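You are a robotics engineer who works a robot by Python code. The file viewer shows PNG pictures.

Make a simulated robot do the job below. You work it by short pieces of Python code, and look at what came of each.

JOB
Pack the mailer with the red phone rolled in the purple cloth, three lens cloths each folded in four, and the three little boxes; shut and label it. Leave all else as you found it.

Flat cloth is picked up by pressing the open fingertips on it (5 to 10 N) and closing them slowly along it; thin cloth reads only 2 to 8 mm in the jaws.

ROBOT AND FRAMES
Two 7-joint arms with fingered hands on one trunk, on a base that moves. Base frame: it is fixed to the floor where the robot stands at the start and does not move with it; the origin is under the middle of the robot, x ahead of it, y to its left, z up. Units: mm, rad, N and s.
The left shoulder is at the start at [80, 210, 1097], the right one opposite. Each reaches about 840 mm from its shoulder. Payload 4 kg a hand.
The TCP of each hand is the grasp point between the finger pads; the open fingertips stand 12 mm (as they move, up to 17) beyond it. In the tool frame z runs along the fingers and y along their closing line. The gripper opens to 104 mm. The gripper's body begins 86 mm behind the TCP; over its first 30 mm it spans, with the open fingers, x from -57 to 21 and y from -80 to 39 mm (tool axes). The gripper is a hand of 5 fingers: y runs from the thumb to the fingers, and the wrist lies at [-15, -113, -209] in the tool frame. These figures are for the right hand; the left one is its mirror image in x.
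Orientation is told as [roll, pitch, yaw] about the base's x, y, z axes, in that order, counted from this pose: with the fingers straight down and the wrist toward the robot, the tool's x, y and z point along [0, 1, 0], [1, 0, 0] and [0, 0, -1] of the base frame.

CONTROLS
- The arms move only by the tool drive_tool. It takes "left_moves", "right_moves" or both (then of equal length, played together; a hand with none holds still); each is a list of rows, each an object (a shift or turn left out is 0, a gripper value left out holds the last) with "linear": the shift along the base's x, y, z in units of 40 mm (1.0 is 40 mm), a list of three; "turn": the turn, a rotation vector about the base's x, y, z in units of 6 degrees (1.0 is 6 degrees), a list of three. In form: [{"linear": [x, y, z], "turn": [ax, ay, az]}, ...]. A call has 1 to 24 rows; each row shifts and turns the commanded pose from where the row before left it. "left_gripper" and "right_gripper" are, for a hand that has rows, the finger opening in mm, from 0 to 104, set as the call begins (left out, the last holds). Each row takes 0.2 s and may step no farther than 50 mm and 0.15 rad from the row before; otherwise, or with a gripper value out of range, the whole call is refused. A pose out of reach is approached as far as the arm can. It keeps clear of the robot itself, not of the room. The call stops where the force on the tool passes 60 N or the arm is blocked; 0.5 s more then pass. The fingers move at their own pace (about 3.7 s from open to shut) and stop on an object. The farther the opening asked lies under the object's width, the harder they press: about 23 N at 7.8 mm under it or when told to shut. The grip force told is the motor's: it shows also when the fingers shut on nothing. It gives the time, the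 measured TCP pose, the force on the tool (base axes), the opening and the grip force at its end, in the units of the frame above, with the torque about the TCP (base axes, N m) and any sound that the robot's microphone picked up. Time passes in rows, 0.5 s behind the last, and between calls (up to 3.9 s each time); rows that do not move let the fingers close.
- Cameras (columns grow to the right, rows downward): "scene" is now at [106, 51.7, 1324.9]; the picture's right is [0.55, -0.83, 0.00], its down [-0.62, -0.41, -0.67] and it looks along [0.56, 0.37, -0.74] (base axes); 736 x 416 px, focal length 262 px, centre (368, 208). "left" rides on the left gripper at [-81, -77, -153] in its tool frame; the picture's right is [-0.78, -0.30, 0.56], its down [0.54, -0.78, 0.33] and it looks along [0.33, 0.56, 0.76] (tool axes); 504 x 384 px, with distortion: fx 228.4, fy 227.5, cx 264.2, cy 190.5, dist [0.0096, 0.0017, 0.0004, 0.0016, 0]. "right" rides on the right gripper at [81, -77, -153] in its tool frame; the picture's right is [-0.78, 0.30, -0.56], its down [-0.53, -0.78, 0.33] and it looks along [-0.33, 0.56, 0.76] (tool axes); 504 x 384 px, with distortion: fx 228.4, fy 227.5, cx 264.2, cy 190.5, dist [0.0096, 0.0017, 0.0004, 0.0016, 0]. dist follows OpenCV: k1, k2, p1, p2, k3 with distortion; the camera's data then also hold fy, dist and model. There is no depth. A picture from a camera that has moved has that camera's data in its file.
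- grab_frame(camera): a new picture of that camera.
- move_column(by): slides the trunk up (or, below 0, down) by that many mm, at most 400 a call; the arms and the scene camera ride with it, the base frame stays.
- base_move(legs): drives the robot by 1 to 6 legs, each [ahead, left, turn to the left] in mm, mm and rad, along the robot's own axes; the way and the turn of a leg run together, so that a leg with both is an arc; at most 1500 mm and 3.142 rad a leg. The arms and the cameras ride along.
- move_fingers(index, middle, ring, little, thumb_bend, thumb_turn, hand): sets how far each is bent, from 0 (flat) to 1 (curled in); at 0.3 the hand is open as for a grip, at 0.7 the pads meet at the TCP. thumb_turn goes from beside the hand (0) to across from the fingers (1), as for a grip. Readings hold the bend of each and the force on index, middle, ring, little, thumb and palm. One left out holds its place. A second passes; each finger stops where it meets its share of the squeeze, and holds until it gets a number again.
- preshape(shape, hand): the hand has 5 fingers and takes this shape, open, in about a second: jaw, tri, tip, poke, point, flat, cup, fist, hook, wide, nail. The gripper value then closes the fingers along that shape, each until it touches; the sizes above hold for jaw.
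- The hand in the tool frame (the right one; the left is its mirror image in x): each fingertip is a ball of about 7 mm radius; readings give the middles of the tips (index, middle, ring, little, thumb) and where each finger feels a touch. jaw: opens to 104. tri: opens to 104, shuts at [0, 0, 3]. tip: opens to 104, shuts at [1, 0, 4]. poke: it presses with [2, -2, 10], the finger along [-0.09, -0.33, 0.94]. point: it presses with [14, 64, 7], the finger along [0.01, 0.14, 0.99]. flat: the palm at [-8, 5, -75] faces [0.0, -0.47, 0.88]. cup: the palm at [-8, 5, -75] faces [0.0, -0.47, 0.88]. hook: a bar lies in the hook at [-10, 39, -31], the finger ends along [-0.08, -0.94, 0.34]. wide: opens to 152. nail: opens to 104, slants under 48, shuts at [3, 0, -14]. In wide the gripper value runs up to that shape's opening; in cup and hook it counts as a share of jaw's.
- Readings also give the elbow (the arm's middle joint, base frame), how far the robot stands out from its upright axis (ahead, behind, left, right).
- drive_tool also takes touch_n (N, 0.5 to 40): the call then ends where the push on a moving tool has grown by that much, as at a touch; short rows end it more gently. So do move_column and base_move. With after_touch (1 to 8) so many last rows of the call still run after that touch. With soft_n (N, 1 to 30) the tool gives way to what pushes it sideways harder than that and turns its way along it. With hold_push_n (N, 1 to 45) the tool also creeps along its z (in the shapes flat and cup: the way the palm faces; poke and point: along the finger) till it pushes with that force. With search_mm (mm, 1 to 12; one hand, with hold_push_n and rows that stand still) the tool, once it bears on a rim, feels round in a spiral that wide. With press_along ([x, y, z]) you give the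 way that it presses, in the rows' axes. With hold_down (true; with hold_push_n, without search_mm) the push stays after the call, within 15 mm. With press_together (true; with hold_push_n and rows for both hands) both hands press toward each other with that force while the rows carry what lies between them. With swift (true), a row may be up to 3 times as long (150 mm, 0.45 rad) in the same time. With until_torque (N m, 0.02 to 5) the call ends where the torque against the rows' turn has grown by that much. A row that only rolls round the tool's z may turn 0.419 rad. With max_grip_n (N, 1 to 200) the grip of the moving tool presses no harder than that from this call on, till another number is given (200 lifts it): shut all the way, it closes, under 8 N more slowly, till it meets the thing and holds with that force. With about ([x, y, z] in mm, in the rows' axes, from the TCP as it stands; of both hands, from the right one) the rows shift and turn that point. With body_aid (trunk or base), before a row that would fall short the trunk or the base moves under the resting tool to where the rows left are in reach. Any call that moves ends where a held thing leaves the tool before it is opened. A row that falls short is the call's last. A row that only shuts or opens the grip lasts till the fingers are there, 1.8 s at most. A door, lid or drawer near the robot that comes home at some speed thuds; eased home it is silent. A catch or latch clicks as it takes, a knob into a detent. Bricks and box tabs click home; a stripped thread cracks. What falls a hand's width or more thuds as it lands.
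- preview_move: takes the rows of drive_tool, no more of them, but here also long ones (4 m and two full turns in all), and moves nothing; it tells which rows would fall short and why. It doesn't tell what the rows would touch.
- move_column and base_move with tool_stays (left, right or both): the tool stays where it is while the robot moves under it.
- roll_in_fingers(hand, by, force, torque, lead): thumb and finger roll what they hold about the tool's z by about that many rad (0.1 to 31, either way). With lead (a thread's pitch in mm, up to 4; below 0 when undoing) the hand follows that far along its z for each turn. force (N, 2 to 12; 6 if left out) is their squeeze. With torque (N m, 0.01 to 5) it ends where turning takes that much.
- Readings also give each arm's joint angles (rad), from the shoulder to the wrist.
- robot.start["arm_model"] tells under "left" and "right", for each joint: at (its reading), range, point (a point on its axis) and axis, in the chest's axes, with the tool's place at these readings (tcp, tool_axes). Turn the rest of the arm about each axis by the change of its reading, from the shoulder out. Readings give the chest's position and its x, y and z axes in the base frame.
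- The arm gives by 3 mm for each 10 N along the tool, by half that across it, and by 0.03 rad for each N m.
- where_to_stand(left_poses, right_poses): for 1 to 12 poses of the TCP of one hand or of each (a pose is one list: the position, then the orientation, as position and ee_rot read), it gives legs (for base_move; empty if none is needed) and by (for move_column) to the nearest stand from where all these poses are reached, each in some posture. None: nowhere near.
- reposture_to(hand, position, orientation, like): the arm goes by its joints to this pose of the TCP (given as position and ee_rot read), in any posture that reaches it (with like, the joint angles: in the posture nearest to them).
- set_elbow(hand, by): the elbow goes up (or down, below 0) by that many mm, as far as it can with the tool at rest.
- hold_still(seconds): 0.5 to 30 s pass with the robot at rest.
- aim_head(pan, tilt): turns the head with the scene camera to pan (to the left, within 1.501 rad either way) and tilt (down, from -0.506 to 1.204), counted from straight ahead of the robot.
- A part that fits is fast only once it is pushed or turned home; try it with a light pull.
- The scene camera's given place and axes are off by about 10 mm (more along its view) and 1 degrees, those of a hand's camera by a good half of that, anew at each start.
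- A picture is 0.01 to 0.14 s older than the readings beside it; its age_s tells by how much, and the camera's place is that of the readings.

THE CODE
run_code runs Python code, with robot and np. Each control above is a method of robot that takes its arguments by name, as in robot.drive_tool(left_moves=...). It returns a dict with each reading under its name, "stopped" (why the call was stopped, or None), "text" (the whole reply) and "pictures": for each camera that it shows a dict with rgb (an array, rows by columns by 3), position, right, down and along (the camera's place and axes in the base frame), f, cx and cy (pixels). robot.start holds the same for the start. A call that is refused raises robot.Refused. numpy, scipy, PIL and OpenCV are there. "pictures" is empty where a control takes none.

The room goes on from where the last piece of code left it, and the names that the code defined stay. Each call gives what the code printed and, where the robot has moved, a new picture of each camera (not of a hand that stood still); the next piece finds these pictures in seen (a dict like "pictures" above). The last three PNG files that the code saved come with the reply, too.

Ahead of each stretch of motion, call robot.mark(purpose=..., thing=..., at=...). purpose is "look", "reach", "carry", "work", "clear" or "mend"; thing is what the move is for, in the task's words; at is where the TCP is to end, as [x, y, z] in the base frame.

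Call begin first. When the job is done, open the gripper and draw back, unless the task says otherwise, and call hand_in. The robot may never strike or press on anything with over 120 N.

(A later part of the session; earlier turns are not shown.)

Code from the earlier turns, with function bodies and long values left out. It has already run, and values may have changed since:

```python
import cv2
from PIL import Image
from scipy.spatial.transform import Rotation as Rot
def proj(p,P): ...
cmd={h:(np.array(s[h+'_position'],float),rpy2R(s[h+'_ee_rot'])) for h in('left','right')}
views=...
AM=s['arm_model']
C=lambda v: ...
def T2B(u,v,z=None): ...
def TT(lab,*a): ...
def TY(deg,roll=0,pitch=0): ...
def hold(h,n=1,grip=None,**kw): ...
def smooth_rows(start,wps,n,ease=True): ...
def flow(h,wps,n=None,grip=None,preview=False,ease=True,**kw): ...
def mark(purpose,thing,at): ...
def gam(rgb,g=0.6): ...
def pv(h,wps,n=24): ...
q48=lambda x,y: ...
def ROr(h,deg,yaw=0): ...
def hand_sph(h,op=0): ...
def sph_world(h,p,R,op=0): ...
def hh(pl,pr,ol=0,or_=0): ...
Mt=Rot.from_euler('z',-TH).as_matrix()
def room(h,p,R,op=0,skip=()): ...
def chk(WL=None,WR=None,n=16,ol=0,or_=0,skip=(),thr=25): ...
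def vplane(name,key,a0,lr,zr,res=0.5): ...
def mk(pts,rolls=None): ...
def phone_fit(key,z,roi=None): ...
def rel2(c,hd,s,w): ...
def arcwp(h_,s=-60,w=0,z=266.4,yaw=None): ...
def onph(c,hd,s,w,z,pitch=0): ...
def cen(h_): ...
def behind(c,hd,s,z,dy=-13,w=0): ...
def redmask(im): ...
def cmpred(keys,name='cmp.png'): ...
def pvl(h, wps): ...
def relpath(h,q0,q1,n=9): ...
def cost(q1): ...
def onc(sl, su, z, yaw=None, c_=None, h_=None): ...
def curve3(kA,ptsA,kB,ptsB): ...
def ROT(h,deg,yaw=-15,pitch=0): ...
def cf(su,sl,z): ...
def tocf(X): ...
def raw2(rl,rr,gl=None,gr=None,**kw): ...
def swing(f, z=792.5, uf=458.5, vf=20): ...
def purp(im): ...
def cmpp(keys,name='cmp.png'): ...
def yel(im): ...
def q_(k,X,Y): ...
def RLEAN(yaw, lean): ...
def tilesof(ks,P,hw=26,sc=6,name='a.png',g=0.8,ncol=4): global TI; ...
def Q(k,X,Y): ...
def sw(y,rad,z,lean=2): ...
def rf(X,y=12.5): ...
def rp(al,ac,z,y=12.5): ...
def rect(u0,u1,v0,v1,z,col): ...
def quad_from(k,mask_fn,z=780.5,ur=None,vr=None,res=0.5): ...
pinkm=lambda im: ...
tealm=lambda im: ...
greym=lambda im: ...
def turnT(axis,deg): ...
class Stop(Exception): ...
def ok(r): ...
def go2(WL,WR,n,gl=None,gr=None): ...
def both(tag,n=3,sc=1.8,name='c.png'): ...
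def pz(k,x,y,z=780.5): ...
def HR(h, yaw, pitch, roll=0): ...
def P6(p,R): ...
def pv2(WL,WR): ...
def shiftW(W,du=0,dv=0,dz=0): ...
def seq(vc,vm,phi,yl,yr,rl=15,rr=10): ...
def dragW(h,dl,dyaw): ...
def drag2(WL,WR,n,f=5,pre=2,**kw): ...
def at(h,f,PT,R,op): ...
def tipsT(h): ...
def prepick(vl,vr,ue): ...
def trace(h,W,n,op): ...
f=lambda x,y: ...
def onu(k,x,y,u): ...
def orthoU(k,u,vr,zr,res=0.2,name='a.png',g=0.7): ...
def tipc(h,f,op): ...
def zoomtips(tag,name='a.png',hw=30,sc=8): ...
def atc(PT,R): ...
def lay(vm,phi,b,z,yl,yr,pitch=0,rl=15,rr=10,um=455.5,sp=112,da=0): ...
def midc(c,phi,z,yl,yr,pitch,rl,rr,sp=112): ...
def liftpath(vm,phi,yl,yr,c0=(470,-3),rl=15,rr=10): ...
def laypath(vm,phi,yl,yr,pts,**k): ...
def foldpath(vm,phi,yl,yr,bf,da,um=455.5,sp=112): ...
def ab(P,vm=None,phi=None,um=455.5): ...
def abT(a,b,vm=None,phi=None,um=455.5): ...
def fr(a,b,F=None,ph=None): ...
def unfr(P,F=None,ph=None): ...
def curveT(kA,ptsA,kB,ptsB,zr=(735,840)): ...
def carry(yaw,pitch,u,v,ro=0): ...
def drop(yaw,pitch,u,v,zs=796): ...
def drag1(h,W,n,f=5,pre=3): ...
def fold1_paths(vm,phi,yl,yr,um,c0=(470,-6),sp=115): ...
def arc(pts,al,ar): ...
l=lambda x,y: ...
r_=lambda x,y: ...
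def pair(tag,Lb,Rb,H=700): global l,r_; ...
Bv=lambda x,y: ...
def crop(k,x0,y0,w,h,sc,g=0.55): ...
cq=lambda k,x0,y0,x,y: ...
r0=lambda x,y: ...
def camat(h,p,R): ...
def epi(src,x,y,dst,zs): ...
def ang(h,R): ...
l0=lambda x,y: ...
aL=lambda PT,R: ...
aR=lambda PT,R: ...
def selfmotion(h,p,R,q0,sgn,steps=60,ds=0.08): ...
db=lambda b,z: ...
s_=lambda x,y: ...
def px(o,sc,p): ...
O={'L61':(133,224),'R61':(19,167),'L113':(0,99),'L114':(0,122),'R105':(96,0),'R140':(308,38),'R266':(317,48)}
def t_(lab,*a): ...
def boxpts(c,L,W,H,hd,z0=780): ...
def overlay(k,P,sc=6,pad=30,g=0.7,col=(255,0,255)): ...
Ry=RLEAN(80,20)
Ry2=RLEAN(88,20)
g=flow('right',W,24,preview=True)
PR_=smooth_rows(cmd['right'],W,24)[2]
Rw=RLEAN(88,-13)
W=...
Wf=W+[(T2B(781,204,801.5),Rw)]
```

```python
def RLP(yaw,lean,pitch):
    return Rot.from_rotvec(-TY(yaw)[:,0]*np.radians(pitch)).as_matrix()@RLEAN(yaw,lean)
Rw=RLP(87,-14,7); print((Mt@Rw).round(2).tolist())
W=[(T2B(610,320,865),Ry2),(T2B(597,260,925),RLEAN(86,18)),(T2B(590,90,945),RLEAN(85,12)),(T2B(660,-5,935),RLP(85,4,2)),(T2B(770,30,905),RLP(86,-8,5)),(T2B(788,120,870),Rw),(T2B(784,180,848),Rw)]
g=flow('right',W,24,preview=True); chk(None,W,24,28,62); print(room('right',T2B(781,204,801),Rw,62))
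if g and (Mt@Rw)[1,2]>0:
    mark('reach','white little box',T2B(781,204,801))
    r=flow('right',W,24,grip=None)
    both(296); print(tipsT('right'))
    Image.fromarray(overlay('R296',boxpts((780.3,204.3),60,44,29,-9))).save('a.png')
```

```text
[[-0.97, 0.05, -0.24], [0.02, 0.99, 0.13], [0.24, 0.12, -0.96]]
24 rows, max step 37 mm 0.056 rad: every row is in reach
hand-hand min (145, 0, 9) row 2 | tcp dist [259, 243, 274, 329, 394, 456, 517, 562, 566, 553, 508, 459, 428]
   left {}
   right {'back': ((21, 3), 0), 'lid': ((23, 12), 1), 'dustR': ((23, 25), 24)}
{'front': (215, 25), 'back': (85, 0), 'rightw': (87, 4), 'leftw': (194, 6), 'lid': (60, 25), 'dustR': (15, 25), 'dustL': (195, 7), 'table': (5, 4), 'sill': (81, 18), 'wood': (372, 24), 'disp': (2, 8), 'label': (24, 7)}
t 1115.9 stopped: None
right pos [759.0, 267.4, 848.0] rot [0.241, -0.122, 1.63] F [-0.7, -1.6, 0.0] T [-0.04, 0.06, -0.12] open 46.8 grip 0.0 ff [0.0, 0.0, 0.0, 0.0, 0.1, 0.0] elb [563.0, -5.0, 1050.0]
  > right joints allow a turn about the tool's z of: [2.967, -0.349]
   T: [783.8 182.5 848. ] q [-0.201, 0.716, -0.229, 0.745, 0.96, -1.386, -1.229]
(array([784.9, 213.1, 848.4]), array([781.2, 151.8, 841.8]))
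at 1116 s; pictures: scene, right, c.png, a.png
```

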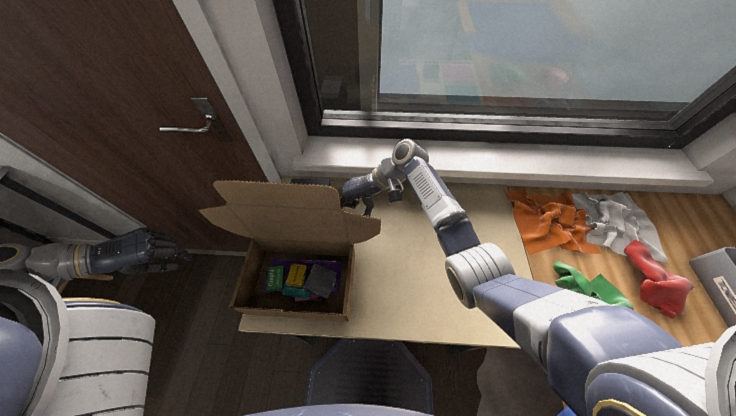

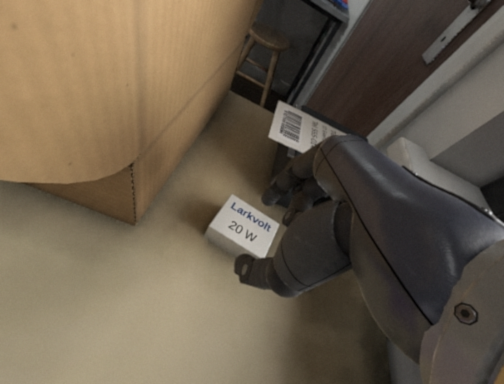

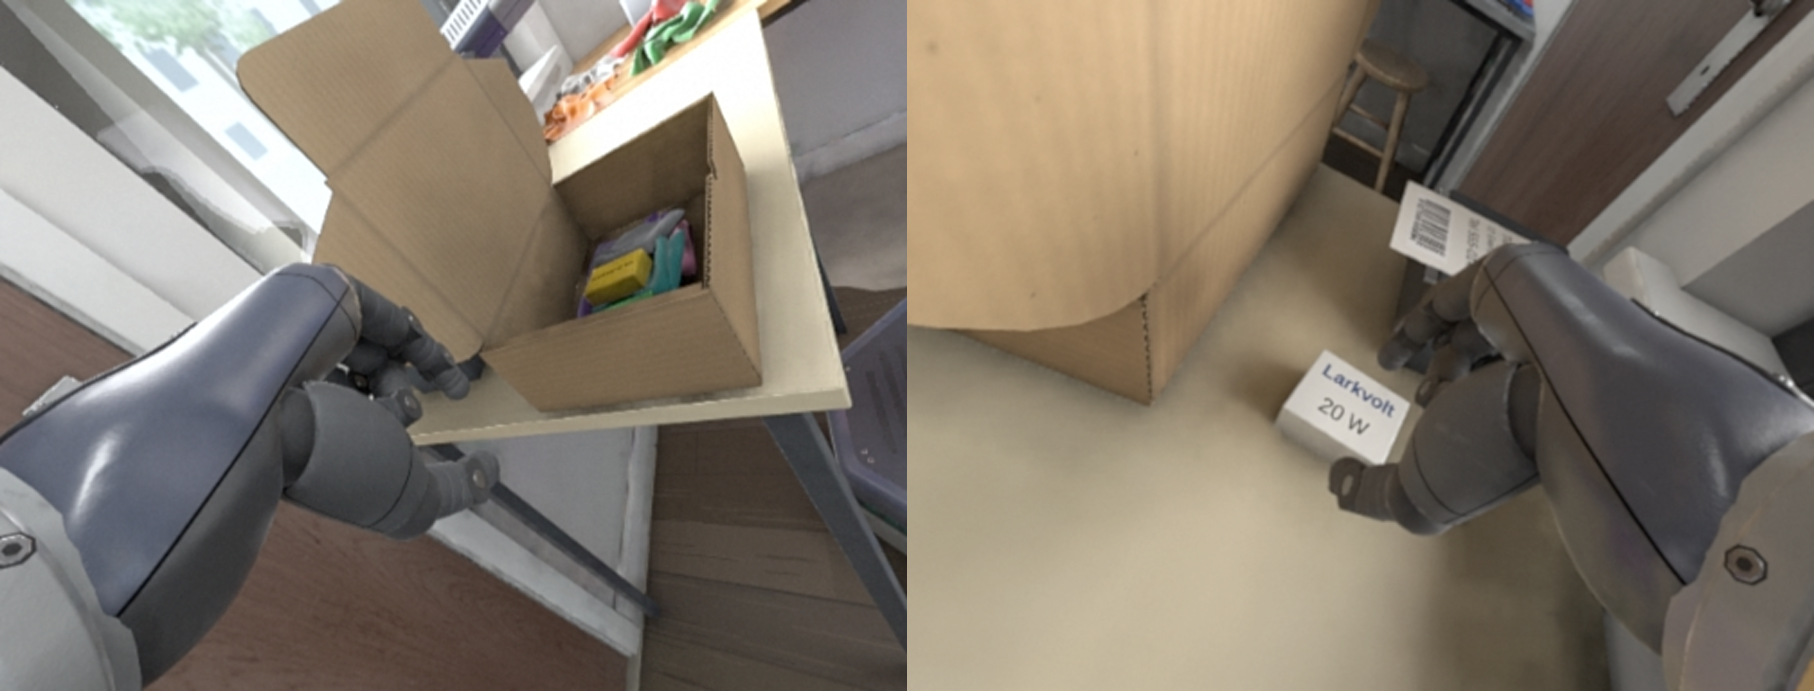

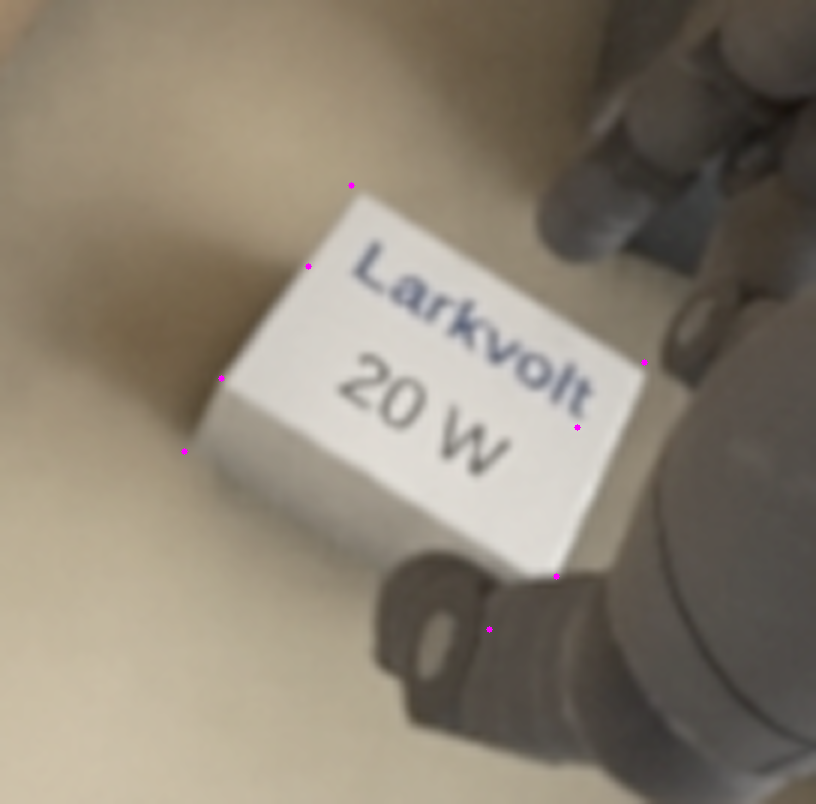

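```python
uv=proj(C('R296'),boxpts((780.3,204.3),60,44,29,-9)); o=np.maximum(uv.min(0)-30,0).astype(int)
print([pz('R296',*px(o,6,p),780) for p in ((630,248),(700,275))])
Image.fromarray(crop('R296',255,85,100,90,9,0.7)).save('a.png')
for n_ in ('SPH','SP_'):
    if n_ in globals(): print(n_,globals()[n_])
```

```text
[array([815.6, 267.1, 780. ]), array([832.5, 268.3, 780. ])]
at 1116 s; pictures: a.png
```

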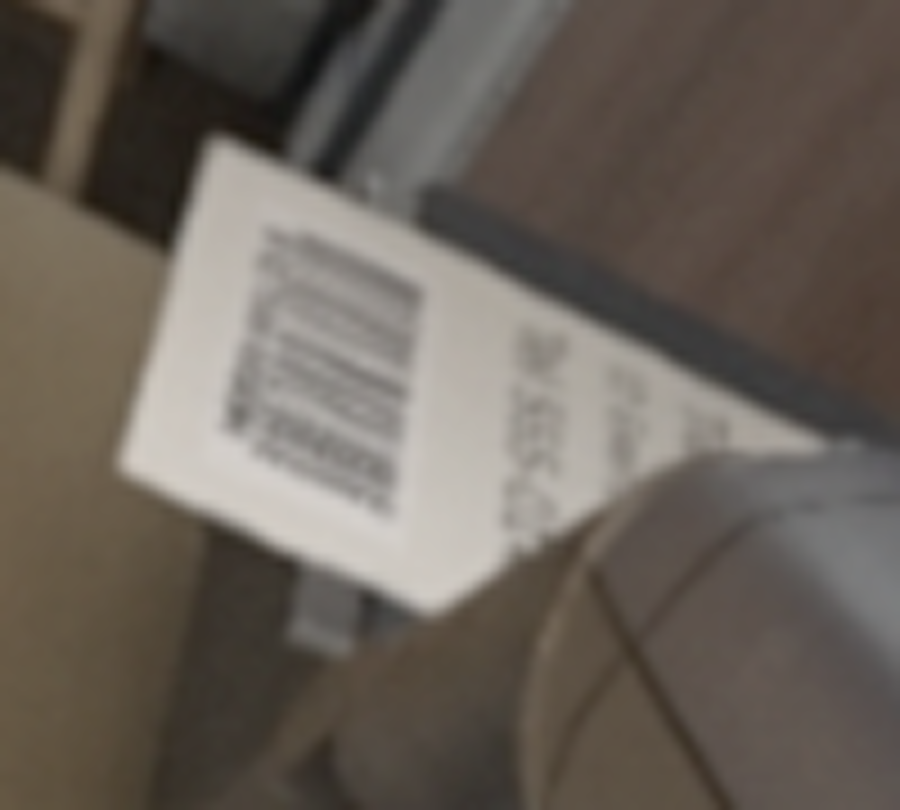

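```python
print(hand_sph('right',58).round(0).tolist())
W=[(T2B(782.5,197,835),Rw),(T2B(782,200.5,801.5),Rw)]
r=flow('right',W,6,grip=59,touch_n=6)
both(297); print(tipsT('right'))
```

```text
[[6.0, 36.0, 4.0, 8.0], [-11.0, 36.0, 4.0, 8.0], [-28.0, 36.0, 0.0, 8.0], [-43.0, 36.0, -12.0, 8.0], [0.0, -36.0, 3.0, 8.0], [0.0, -48.0, -22.0, 11.0], [9.0, 50.0, -22.0, 10.0], [9.0, 48.0, -52.0, 13.0], [-9.0, 50.0, -22.0, 10.0], [-9.0, 48.0, -52.0, 13.0], [-26.0, 50.0, -22.0, 10.0], [-26.0, 48.0, -52.0, 13.0], [-43.0, 50.0, -22.0, 10.0], [-43.0, 48.0, -52.0, 13.0], [4.0, 25.0, -82.0, 20.0], [-16.0, 25.0, -82.0, 20.0], [-37.0, 25.0, -82.0, 20.0], [2.0, -5.0, -105.0, 22.0], [-35.0, -5.0, -105.0, 22.0], [0.0, -30.0, -125.0, 23.0], [-33.0, -30.0, -125.0, 23.0], [3.0, -38.0, -68.0, 23.0], [-15.0, -52.0, -145.0, 36.0], [-15.0, -78.0, -172.0, 42.0], [-15.0, -113.0, -209.0, 52.0], [81.0, -77.0, -153.0, 29.0], [45.0, -77.0, -162.0, 14.0]]
t 1118.5 stopped: None
right pos [755.2, 287.3, 801.1] rot [0.241, -0.124, 1.63] F [-0.3, -1.5, 0.1] T [-0.09, 0.18, 0.07] open 57.3 grip 0.2 ff [0.0, 0.0, 0.0, 0.1, 0.0, 0.0] elb [570.0, 13.0, 1060.0]
  > right joints allow a turn about the tool's z of: [2.618, -0.175]
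   T: [782.2 202.7 801.1] q [-0.276, 0.768, -0.204, 0.496, 0.998, -1.239, -1.36]
(array([783.1, 238.8, 801.4]), array([779.7, 165.8, 793.5]))
at 1119 s; pictures: scene, right, c.png
```

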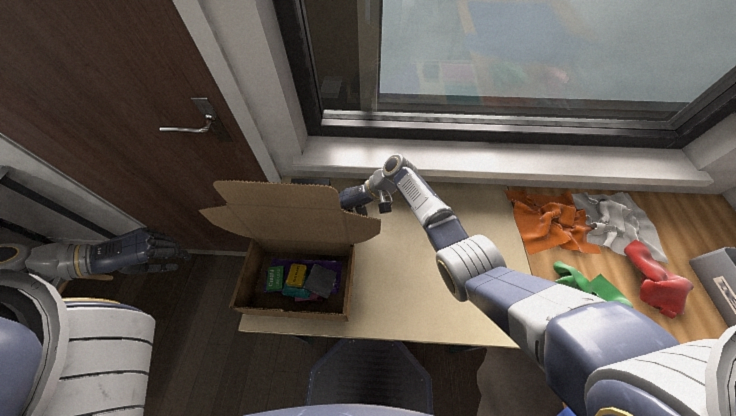

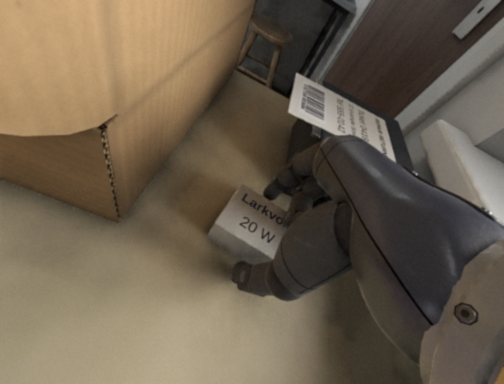

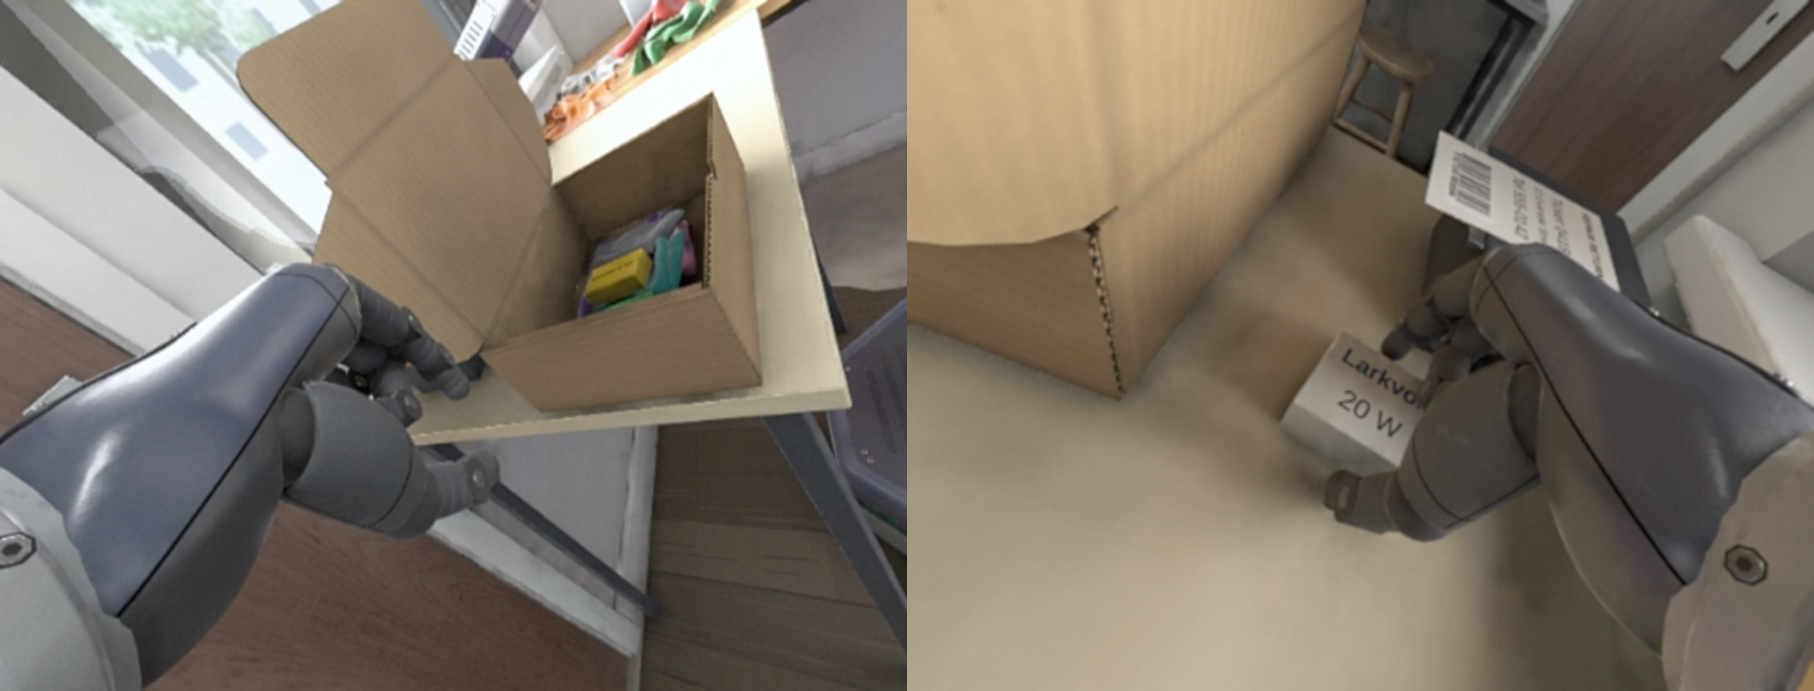

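```python
Image.fromarray(overlay('R297',boxpts((781,203.5),60,44,29,-9)+[T2B(783.1,238.8,801.4),T2B(779.7,165.8,793.5)],sc=8,g=0.55)).save('a.png')
t_=TT('label nl',('R296',)+px((255,85),9,(212,130)),('R297',)+f(1440-907,130),('L61',)+px(O['L61'],2.7,(150,390)))
t_=TT('label nr',('R296',)+px((255,85),9,(116,465)),('R297',)+f(1426-907,202),('L61',)+px(O['L61'],2.7,(233,352)))
```

```text
label nl [762.  366.2 852.1] [0.1, 0.7, 0.8]
label nr [765.7 292.2 848.5] [0.3, 1.9, 1.7]
at 1119 s; pictures: a.png
```

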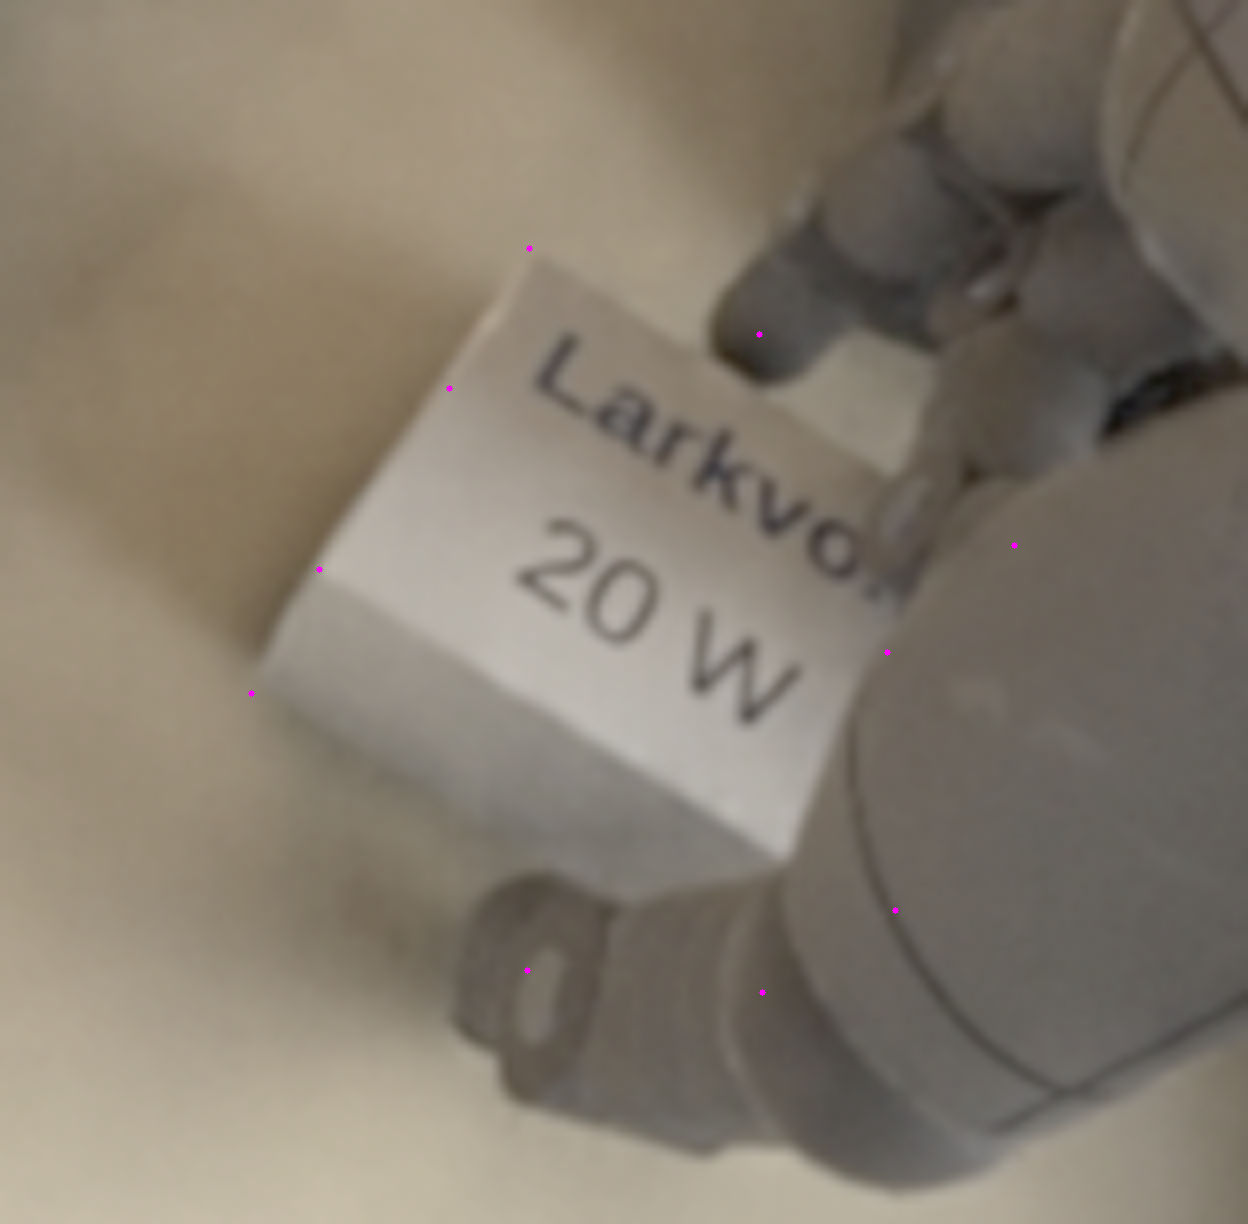

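```python
mark('carry','white little box',T2B(604,263,828))
r=hold('right',5,grip=28,max_grip_n=5.5); print(tipsT('right'))
Rp=RLP(10,-14,7)
W=[(T2B(783,190,830),Rw),(T2B(782,110,870),Rw),(T2B(750,15,905),RLP(78,-14,7)),(T2B(640,5,935),RLP(55,-14,7)),(T2B(585,130,945),RLP(30,-14,7)),(T2B(598,250,915),RLP(13,-14,7)),(T2B(604,263,865),Rp),(T2B(604,263,845),Rp)]
flow('right',W,24,preview=True); chk(None,W+[(T2B(604,263,824),Rp)],24,28,55)
```

```text
t 1120.3 stopped: None
right pos [755.1, 287.3, 801.3] rot [0.241, -0.122, 1.63] F [-0.3, -1.3, 0.0] T [-0.09, 0.2, 0.06] open 41.4 grip 5.6 ff [4.8, 0.0, 0.2, 0.0, 4.7, 0.1] elb [570.0, 13.0, 1060.0]
  > right joints allow a turn about the tool's z of: [2.618, -0.175]
(array([782.6, 230.1, 800.8]), array([780.3, 174.4, 794.7]))
24 rows, max step 36 mm 0.093 rad: every row is in reach
hand-hand min (218, 7, 25) row 23 | tcp dist [421, 430, 480, 533, 563, 558, 549, 503, 434, 367, 308, 299, 310]
   left {}
   right {'back': ((10, 13), 24), 'rightw': ((16, 16), 24), 'lid': ((11, 13), 22), 'dustR': ((14, 13), 19), 'table': ((6, 4), 0), 'disp': ((8, 8), 0)}
at 1120 s; pictures: scene, right
```

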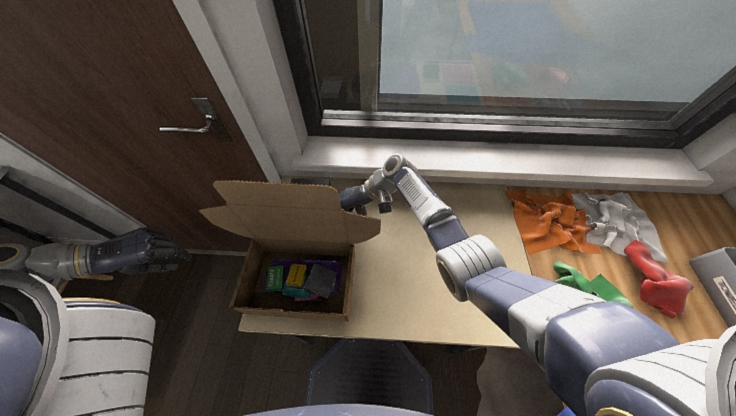

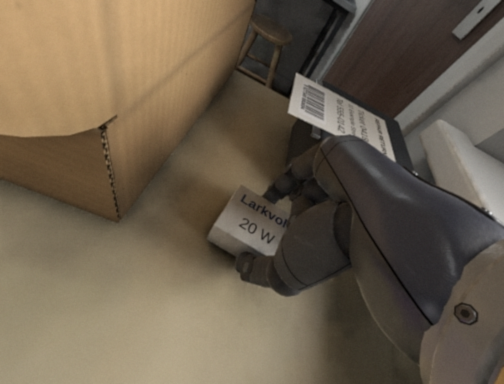

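```python
TT('dustR top outer',('L287',)+f(366,193),('L288',)+f(455,163),('L289',)+f(523,95),('L297',)+f(504,59))
TT('crease R',('L287',)+f(272,229),('L288',)+f(410,175),('L289',)+f(484,99),('L297',)+f(460,58))
TT('crease L',('L289',)+f(381,232),('L297',)+f(328,183),('L288',)+f(258,290))
TT('crease L',('L289',)+f(381,232),('L297',)+f(328,183))
TT('hinge R',('L287',)+f(462,366),('L288',)+f(500,272),('L289',)+f(573,212),('L297',)+f(553,184))
TT('hinge L',('L288',)+f(420,447),('L289',)+f(516,384),('L297',)+f(481,350))
TT('front R',('L287',)+f(687,300),('L288',)+f(628,216),('L289',)+f(729,137),('L297',)+f(712,94))
TT('front L',('L288',)+f(580,441),('L289',)+f(737,342),('L297',)+f(708,289))
Image.fromarray(np.vstack([np.hstack([crop('S289',190,170,220,170,4,0.8),crop('S297',190,165,220,170,4,0.8)])])).save('a.png')
```

```text
dustR top outer [ 687.3  105.2 1002.9] [0.8, 1.9, 2.3, 1.8]
crease R [ 690.3  183.  1035.8] [2.0, 2.3, 2.0, 1.8]
crease L [ 712.3  402.6 1046.4] [12.7, 7.6, 20.0]
crease L [ 683.6  430.1 1038.9] [1.0, 1.0]
hinge R [683.3 179.6 872.1] [1.3, 1.9, 1.0, 0.4]
hinge L [688.1 437.3 869.6] [2.1, 3.0, 1.1]
front R [513.4 171.  867. ] [0.9, 0.7, 0.5, 0.6]
front L [514.4 437.6 868.2] [0.4, 0.9, 0.6]
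at 1120 s; pictures: a.png
```

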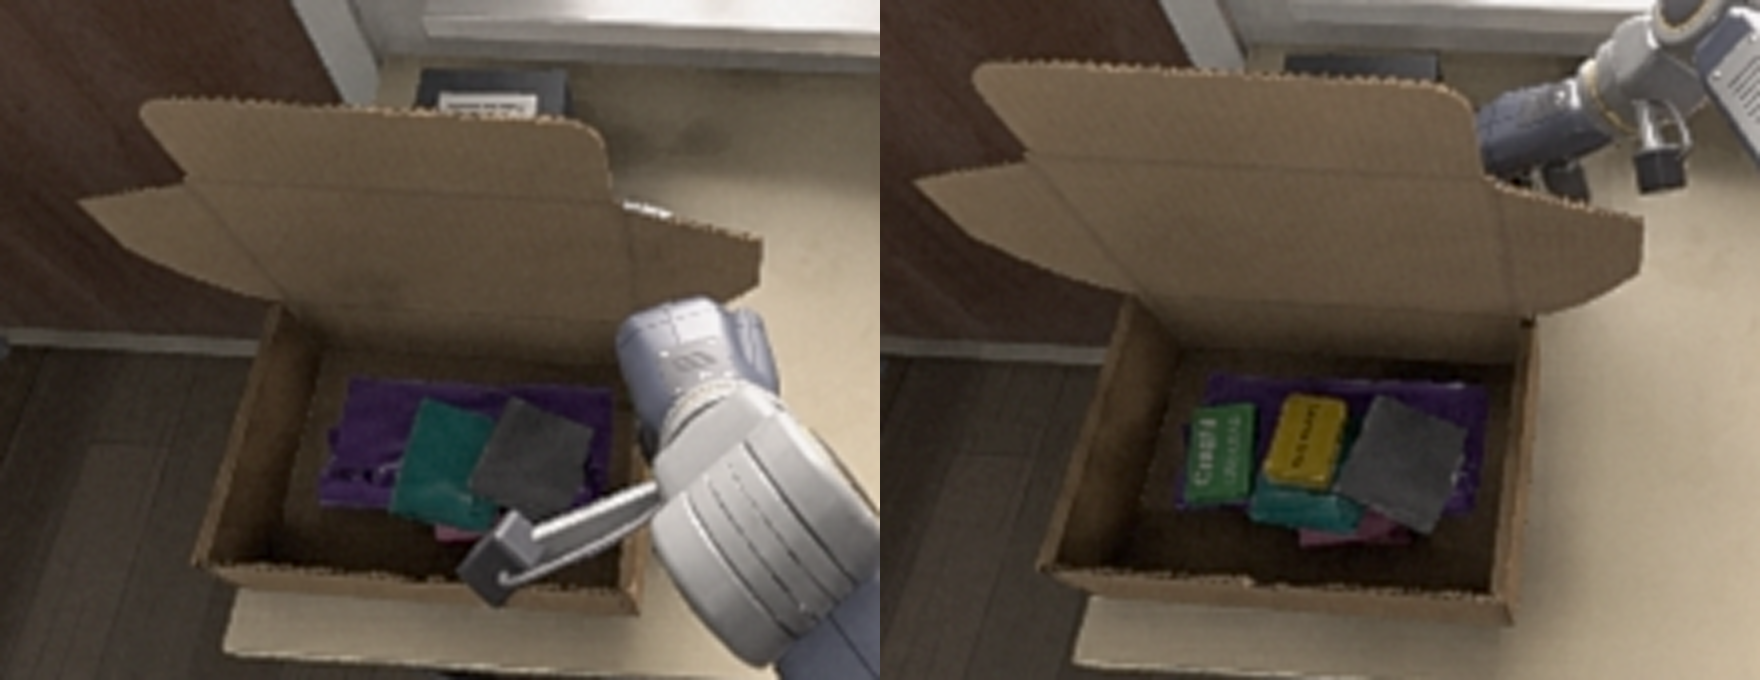

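```python
W=[(T2B(783,190,830),Rw),(T2B(782,110,870),Rw),(T2B(750,15,905),RLP(78,-14,7)),(T2B(640,5,935),RLP(55,-14,7)),(T2B(582,130,945),RLP(30,-14,7)),(T2B(596,250,915),RLP(13,-14,7)),(T2B(604,261,865),Rp),(T2B(604,261,843),Rp)]
r=flow('right',W,24)
both(298); print(tipsT('right'))
```

```text
t 1125.7 stopped: None
right pos [570.8, 327.2, 842.4] rot [0.241, -0.124, 0.295] F [2.2, 0.5, 1.7] T [-0.49, 0.5, 0.16] open 40.8 grip 5.7 ff [4.9, 0.0, 0.0, 0.1, 4.9, 0.0] elb [271.0, -11.0, 1017.0]
  > right joints allow a turn about the tool's z of: [0.0, -4.538]
   T: [603.3 262.6 842.4] q [0.635, -0.421, -1.449, 1.593, -0.778, -0.806, 0.848]
(array([630. , 268.4, 842. ]), array([575.3, 257.7, 835.7]))
at 1126 s; pictures: scene, right, c.png
```

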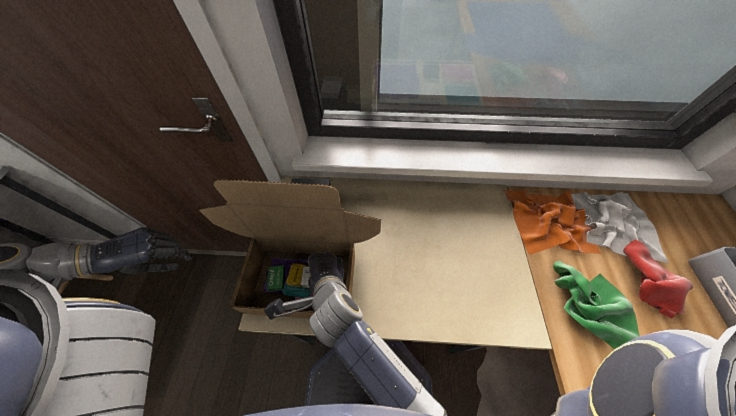

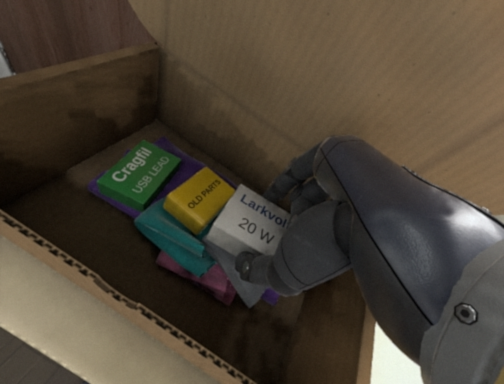

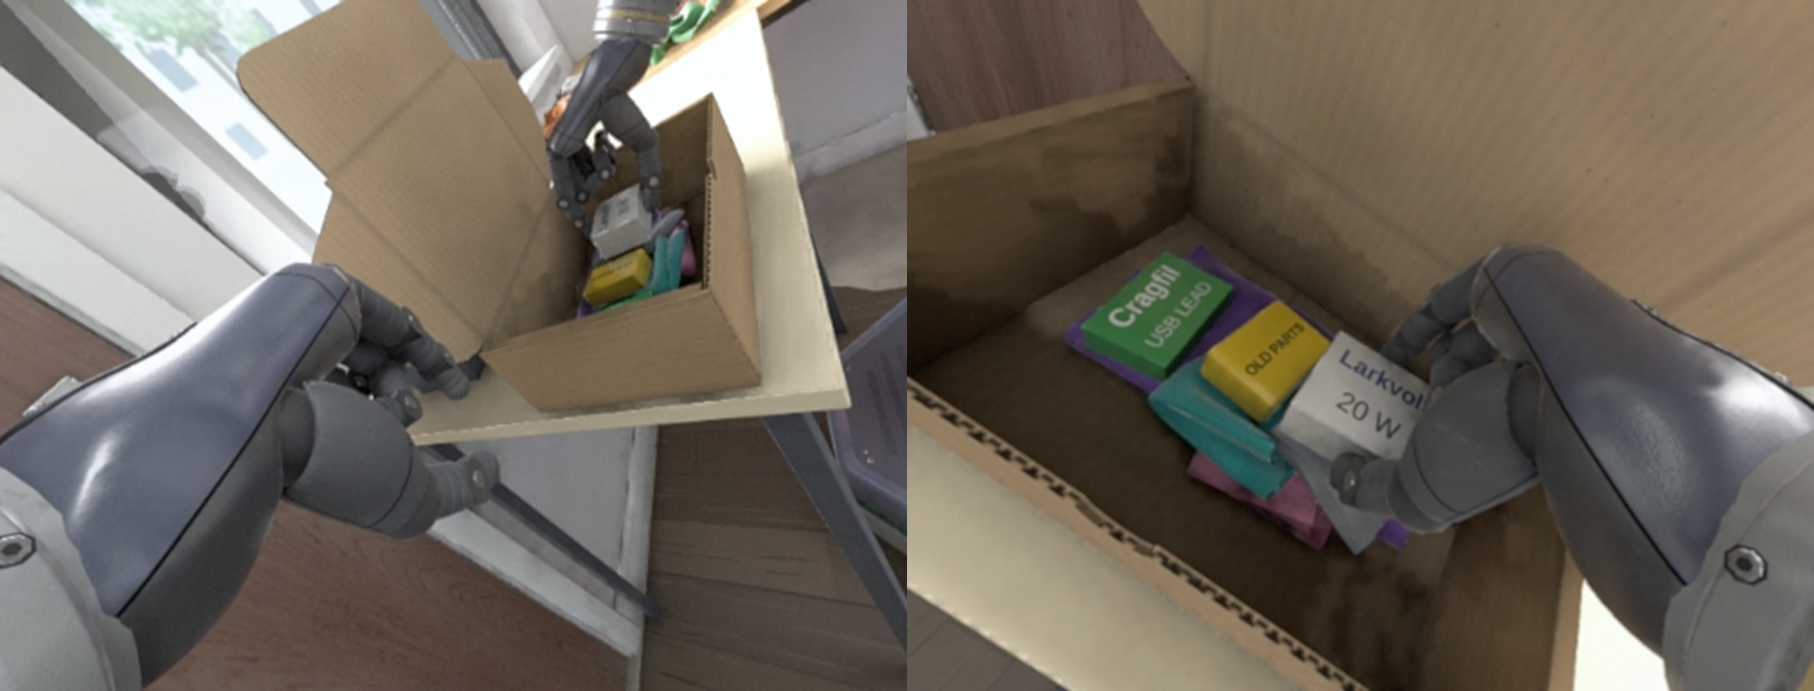

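```python
r=flow('right',[(T2B(606,260,825),Rp)],4,touch_n=5)
mark('clear','white little box',T2B(590,240,930))
r=hold('right',2,grip=54)
both(299)
```

```text
t 1126.9 stopped: None
right pos [572.9, 326.8, 825.2] rot [0.239, -0.122, 0.286] F [-0.5, -0.2, -1.6] T [-0.17, -0.02, 0.05] open 40.8 grip 5.7 ff [5.0, 0.1, 0.0, 0.0, 4.8, 0.0] elb [272.0, -11.0, 1016.0]
  > right joints allow a turn about the tool's z of: [0.0, -4.363]
   T: [605.3 262.  825.2] q [0.646, -0.414, -1.436, 1.539, -0.799, -0.761, 0.888]
t 1128.4 stopped: None
right pos [573.7, 326.9, 824.8] rot [0.239, -0.122, 0.288] F [-0.8, -0.3, -0.7] T [-0.16, 0.0, 0.04] open 53.9 grip 0.1 ff [0.1, 0.0, 0.0, 0.0, 0.0, 0.0] elb [273.0, -11.0, 1016.0]
  > right joints allow a turn about the tool's z of: [0.0, -4.363]
at 1128 s; pictures: scene, right, c.png
```

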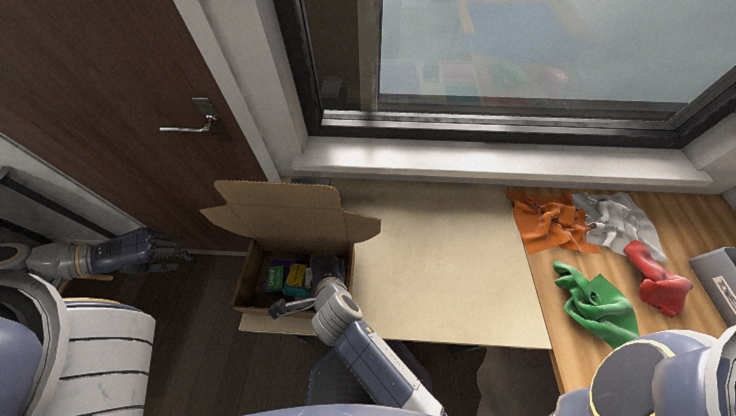

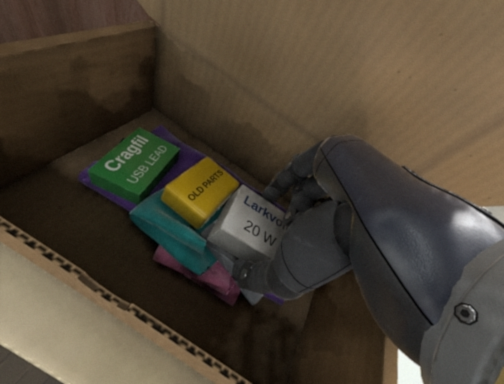

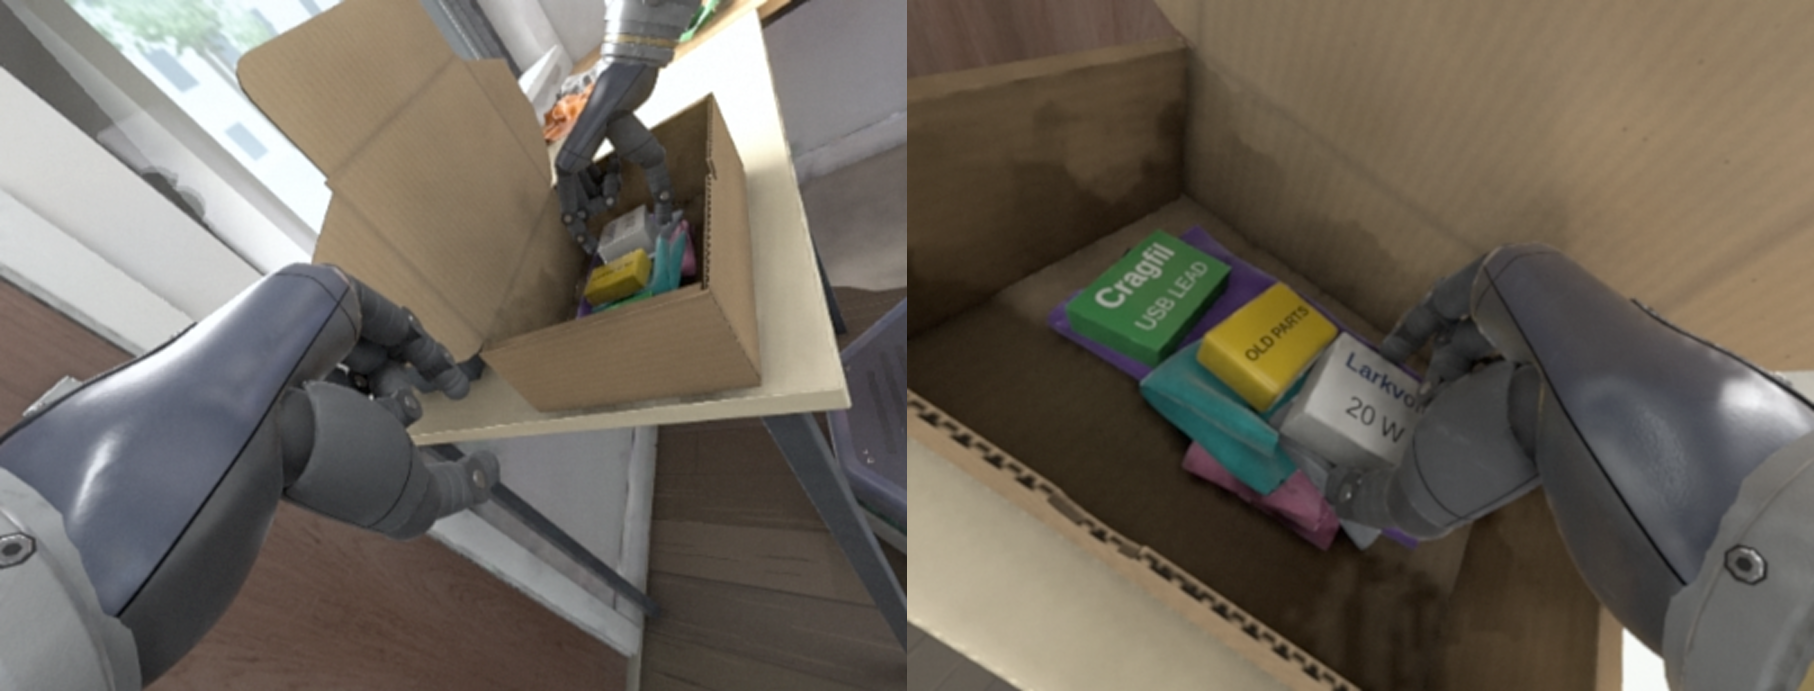

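```python
print(AM['left']['range']); print(AM['right']['range'])
MB=dict(uh=684.5,zh=870,vR=185,vL=428,L=168,A=82,D=80)
def mailer(th=90,ph=0,dR=0,dL=0,m=None):
    m=m or MB; t=np.radians(th); e=np.array([-np.cos(t),0,np.sin(t)]); n=np.array([-np.sin(t),0,-np.cos(t)]); V=np.array([0,1.,0])
    H=np.array([m['uh'],0,m['zh']]); Cc=H+e*m['L']; p=np.radians(ph); e2=e*np.cos(p)+n*np.sin(p)
    out={'lid':[H+V*m['vR'],Cc+V*m['vR'],Cc+V*m['vL'],H+V*m['vL'],H+V*m['vR']]}
    A=m['A']; arc=[(A-25+25*np.sin(a),25-25*np.cos(a)) for a in np.linspace(0,np.pi/2,4)]
    out['tuck']=[Cc+V*m['vR']]+[Cc+e2*a+V*(m['vR']+b) for a,b in arc]+[Cc+e2*a+V*(m['vL']-b) for a,b in arc[::-1]]+[Cc+V*m['vL']]
    for k,v0,s,d in (('dR',m['vR'],-1,dR),('dL',m['vL'],1,dL)):
        w=V*s*np.cos(np.radians(d))+n*np.sin(np.radians(d))
        out[k]=[H+V*v0+e*r+w*x for r,x in DSH]
    out['rim']=[np.array(x,float) for x in ((684,173,870),(512,173,870),(512,440,870),(684,440,870),(684,173,870))]
    out['base']=[np.array(x,float) for x in ((684,173,780),(512,173,780),(512,440,780),(684,440,780))]
    return out
DSH=[(4,0),(10,25),(30,52),(60,72),(90,80),(133,80),(165,0)]
def drawm(k,sc=2,box=None,g=0.8,**kw):
    im=gam(views[k][1]['rgb'],g); x0,y0,x1,y1=box or (0,0,im.shape[1],im.shape[0])
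    im=cv2.resize(im[y0:y1,x0:x1],None,fx=sc,fy=sc,interpolation=cv2.INTER_CUBIC).copy(); c=C(k)
    for nm,P in mailer(**kw).items():
        P=np.array(P); Q=np.vstack([np.linspace(P[i],P[i+1],6) for i in range(len(P)-1)]); B=np.array([T2B(*q) for q in Q])
        dep=(B-np.array(c['position']))@np.array(c['along']); rr=np.linalg.norm(B-np.array(c['position']),axis=1); uv=proj(c,B)
        for i in range(len(uv)-1):
            if min(dep[i]/rr[i],dep[i+1]/rr[i+1])>0.45: cv2.line(im,tuple(((uv[i]-(x0,y0)+.5)*sc).astype(int)),tuple(((uv[i+1]-(x0,y0)+.5)*sc).astype(int)),(0,255,255) if nm in('rim','base') else (255,0,255),1,cv2.LINE_AA)
    return im
Image.fromarray(np.hstack([drawm('L289',1.9),drawm('L288',1.9)])).save('a.png')
Image.fromarray(np.hstack([drawm('S297',4,(185,165,410,340)),drawm('S287',4,(180,140,405,315))])).save('b.png')
```

```text
[[-1.8675, 1.8675], [-1.15192, 2.16421], [-2.56563, 2.56563], [0.03491, 2.56563], [-2.86234, 2.86234], [-2.00713, 2.00713], [-3.00197, 3.00197]]
[[-1.8675, 1.8675], [-1.15192, 2.16421], [-2.56563, 2.56563], [0.03491, 2.56563], [-2.86234, 2.86234], [-2.00713, 2.00713], [-3.00197, 3.00197]]
at 1128 s; pictures: a.png, b.png
```

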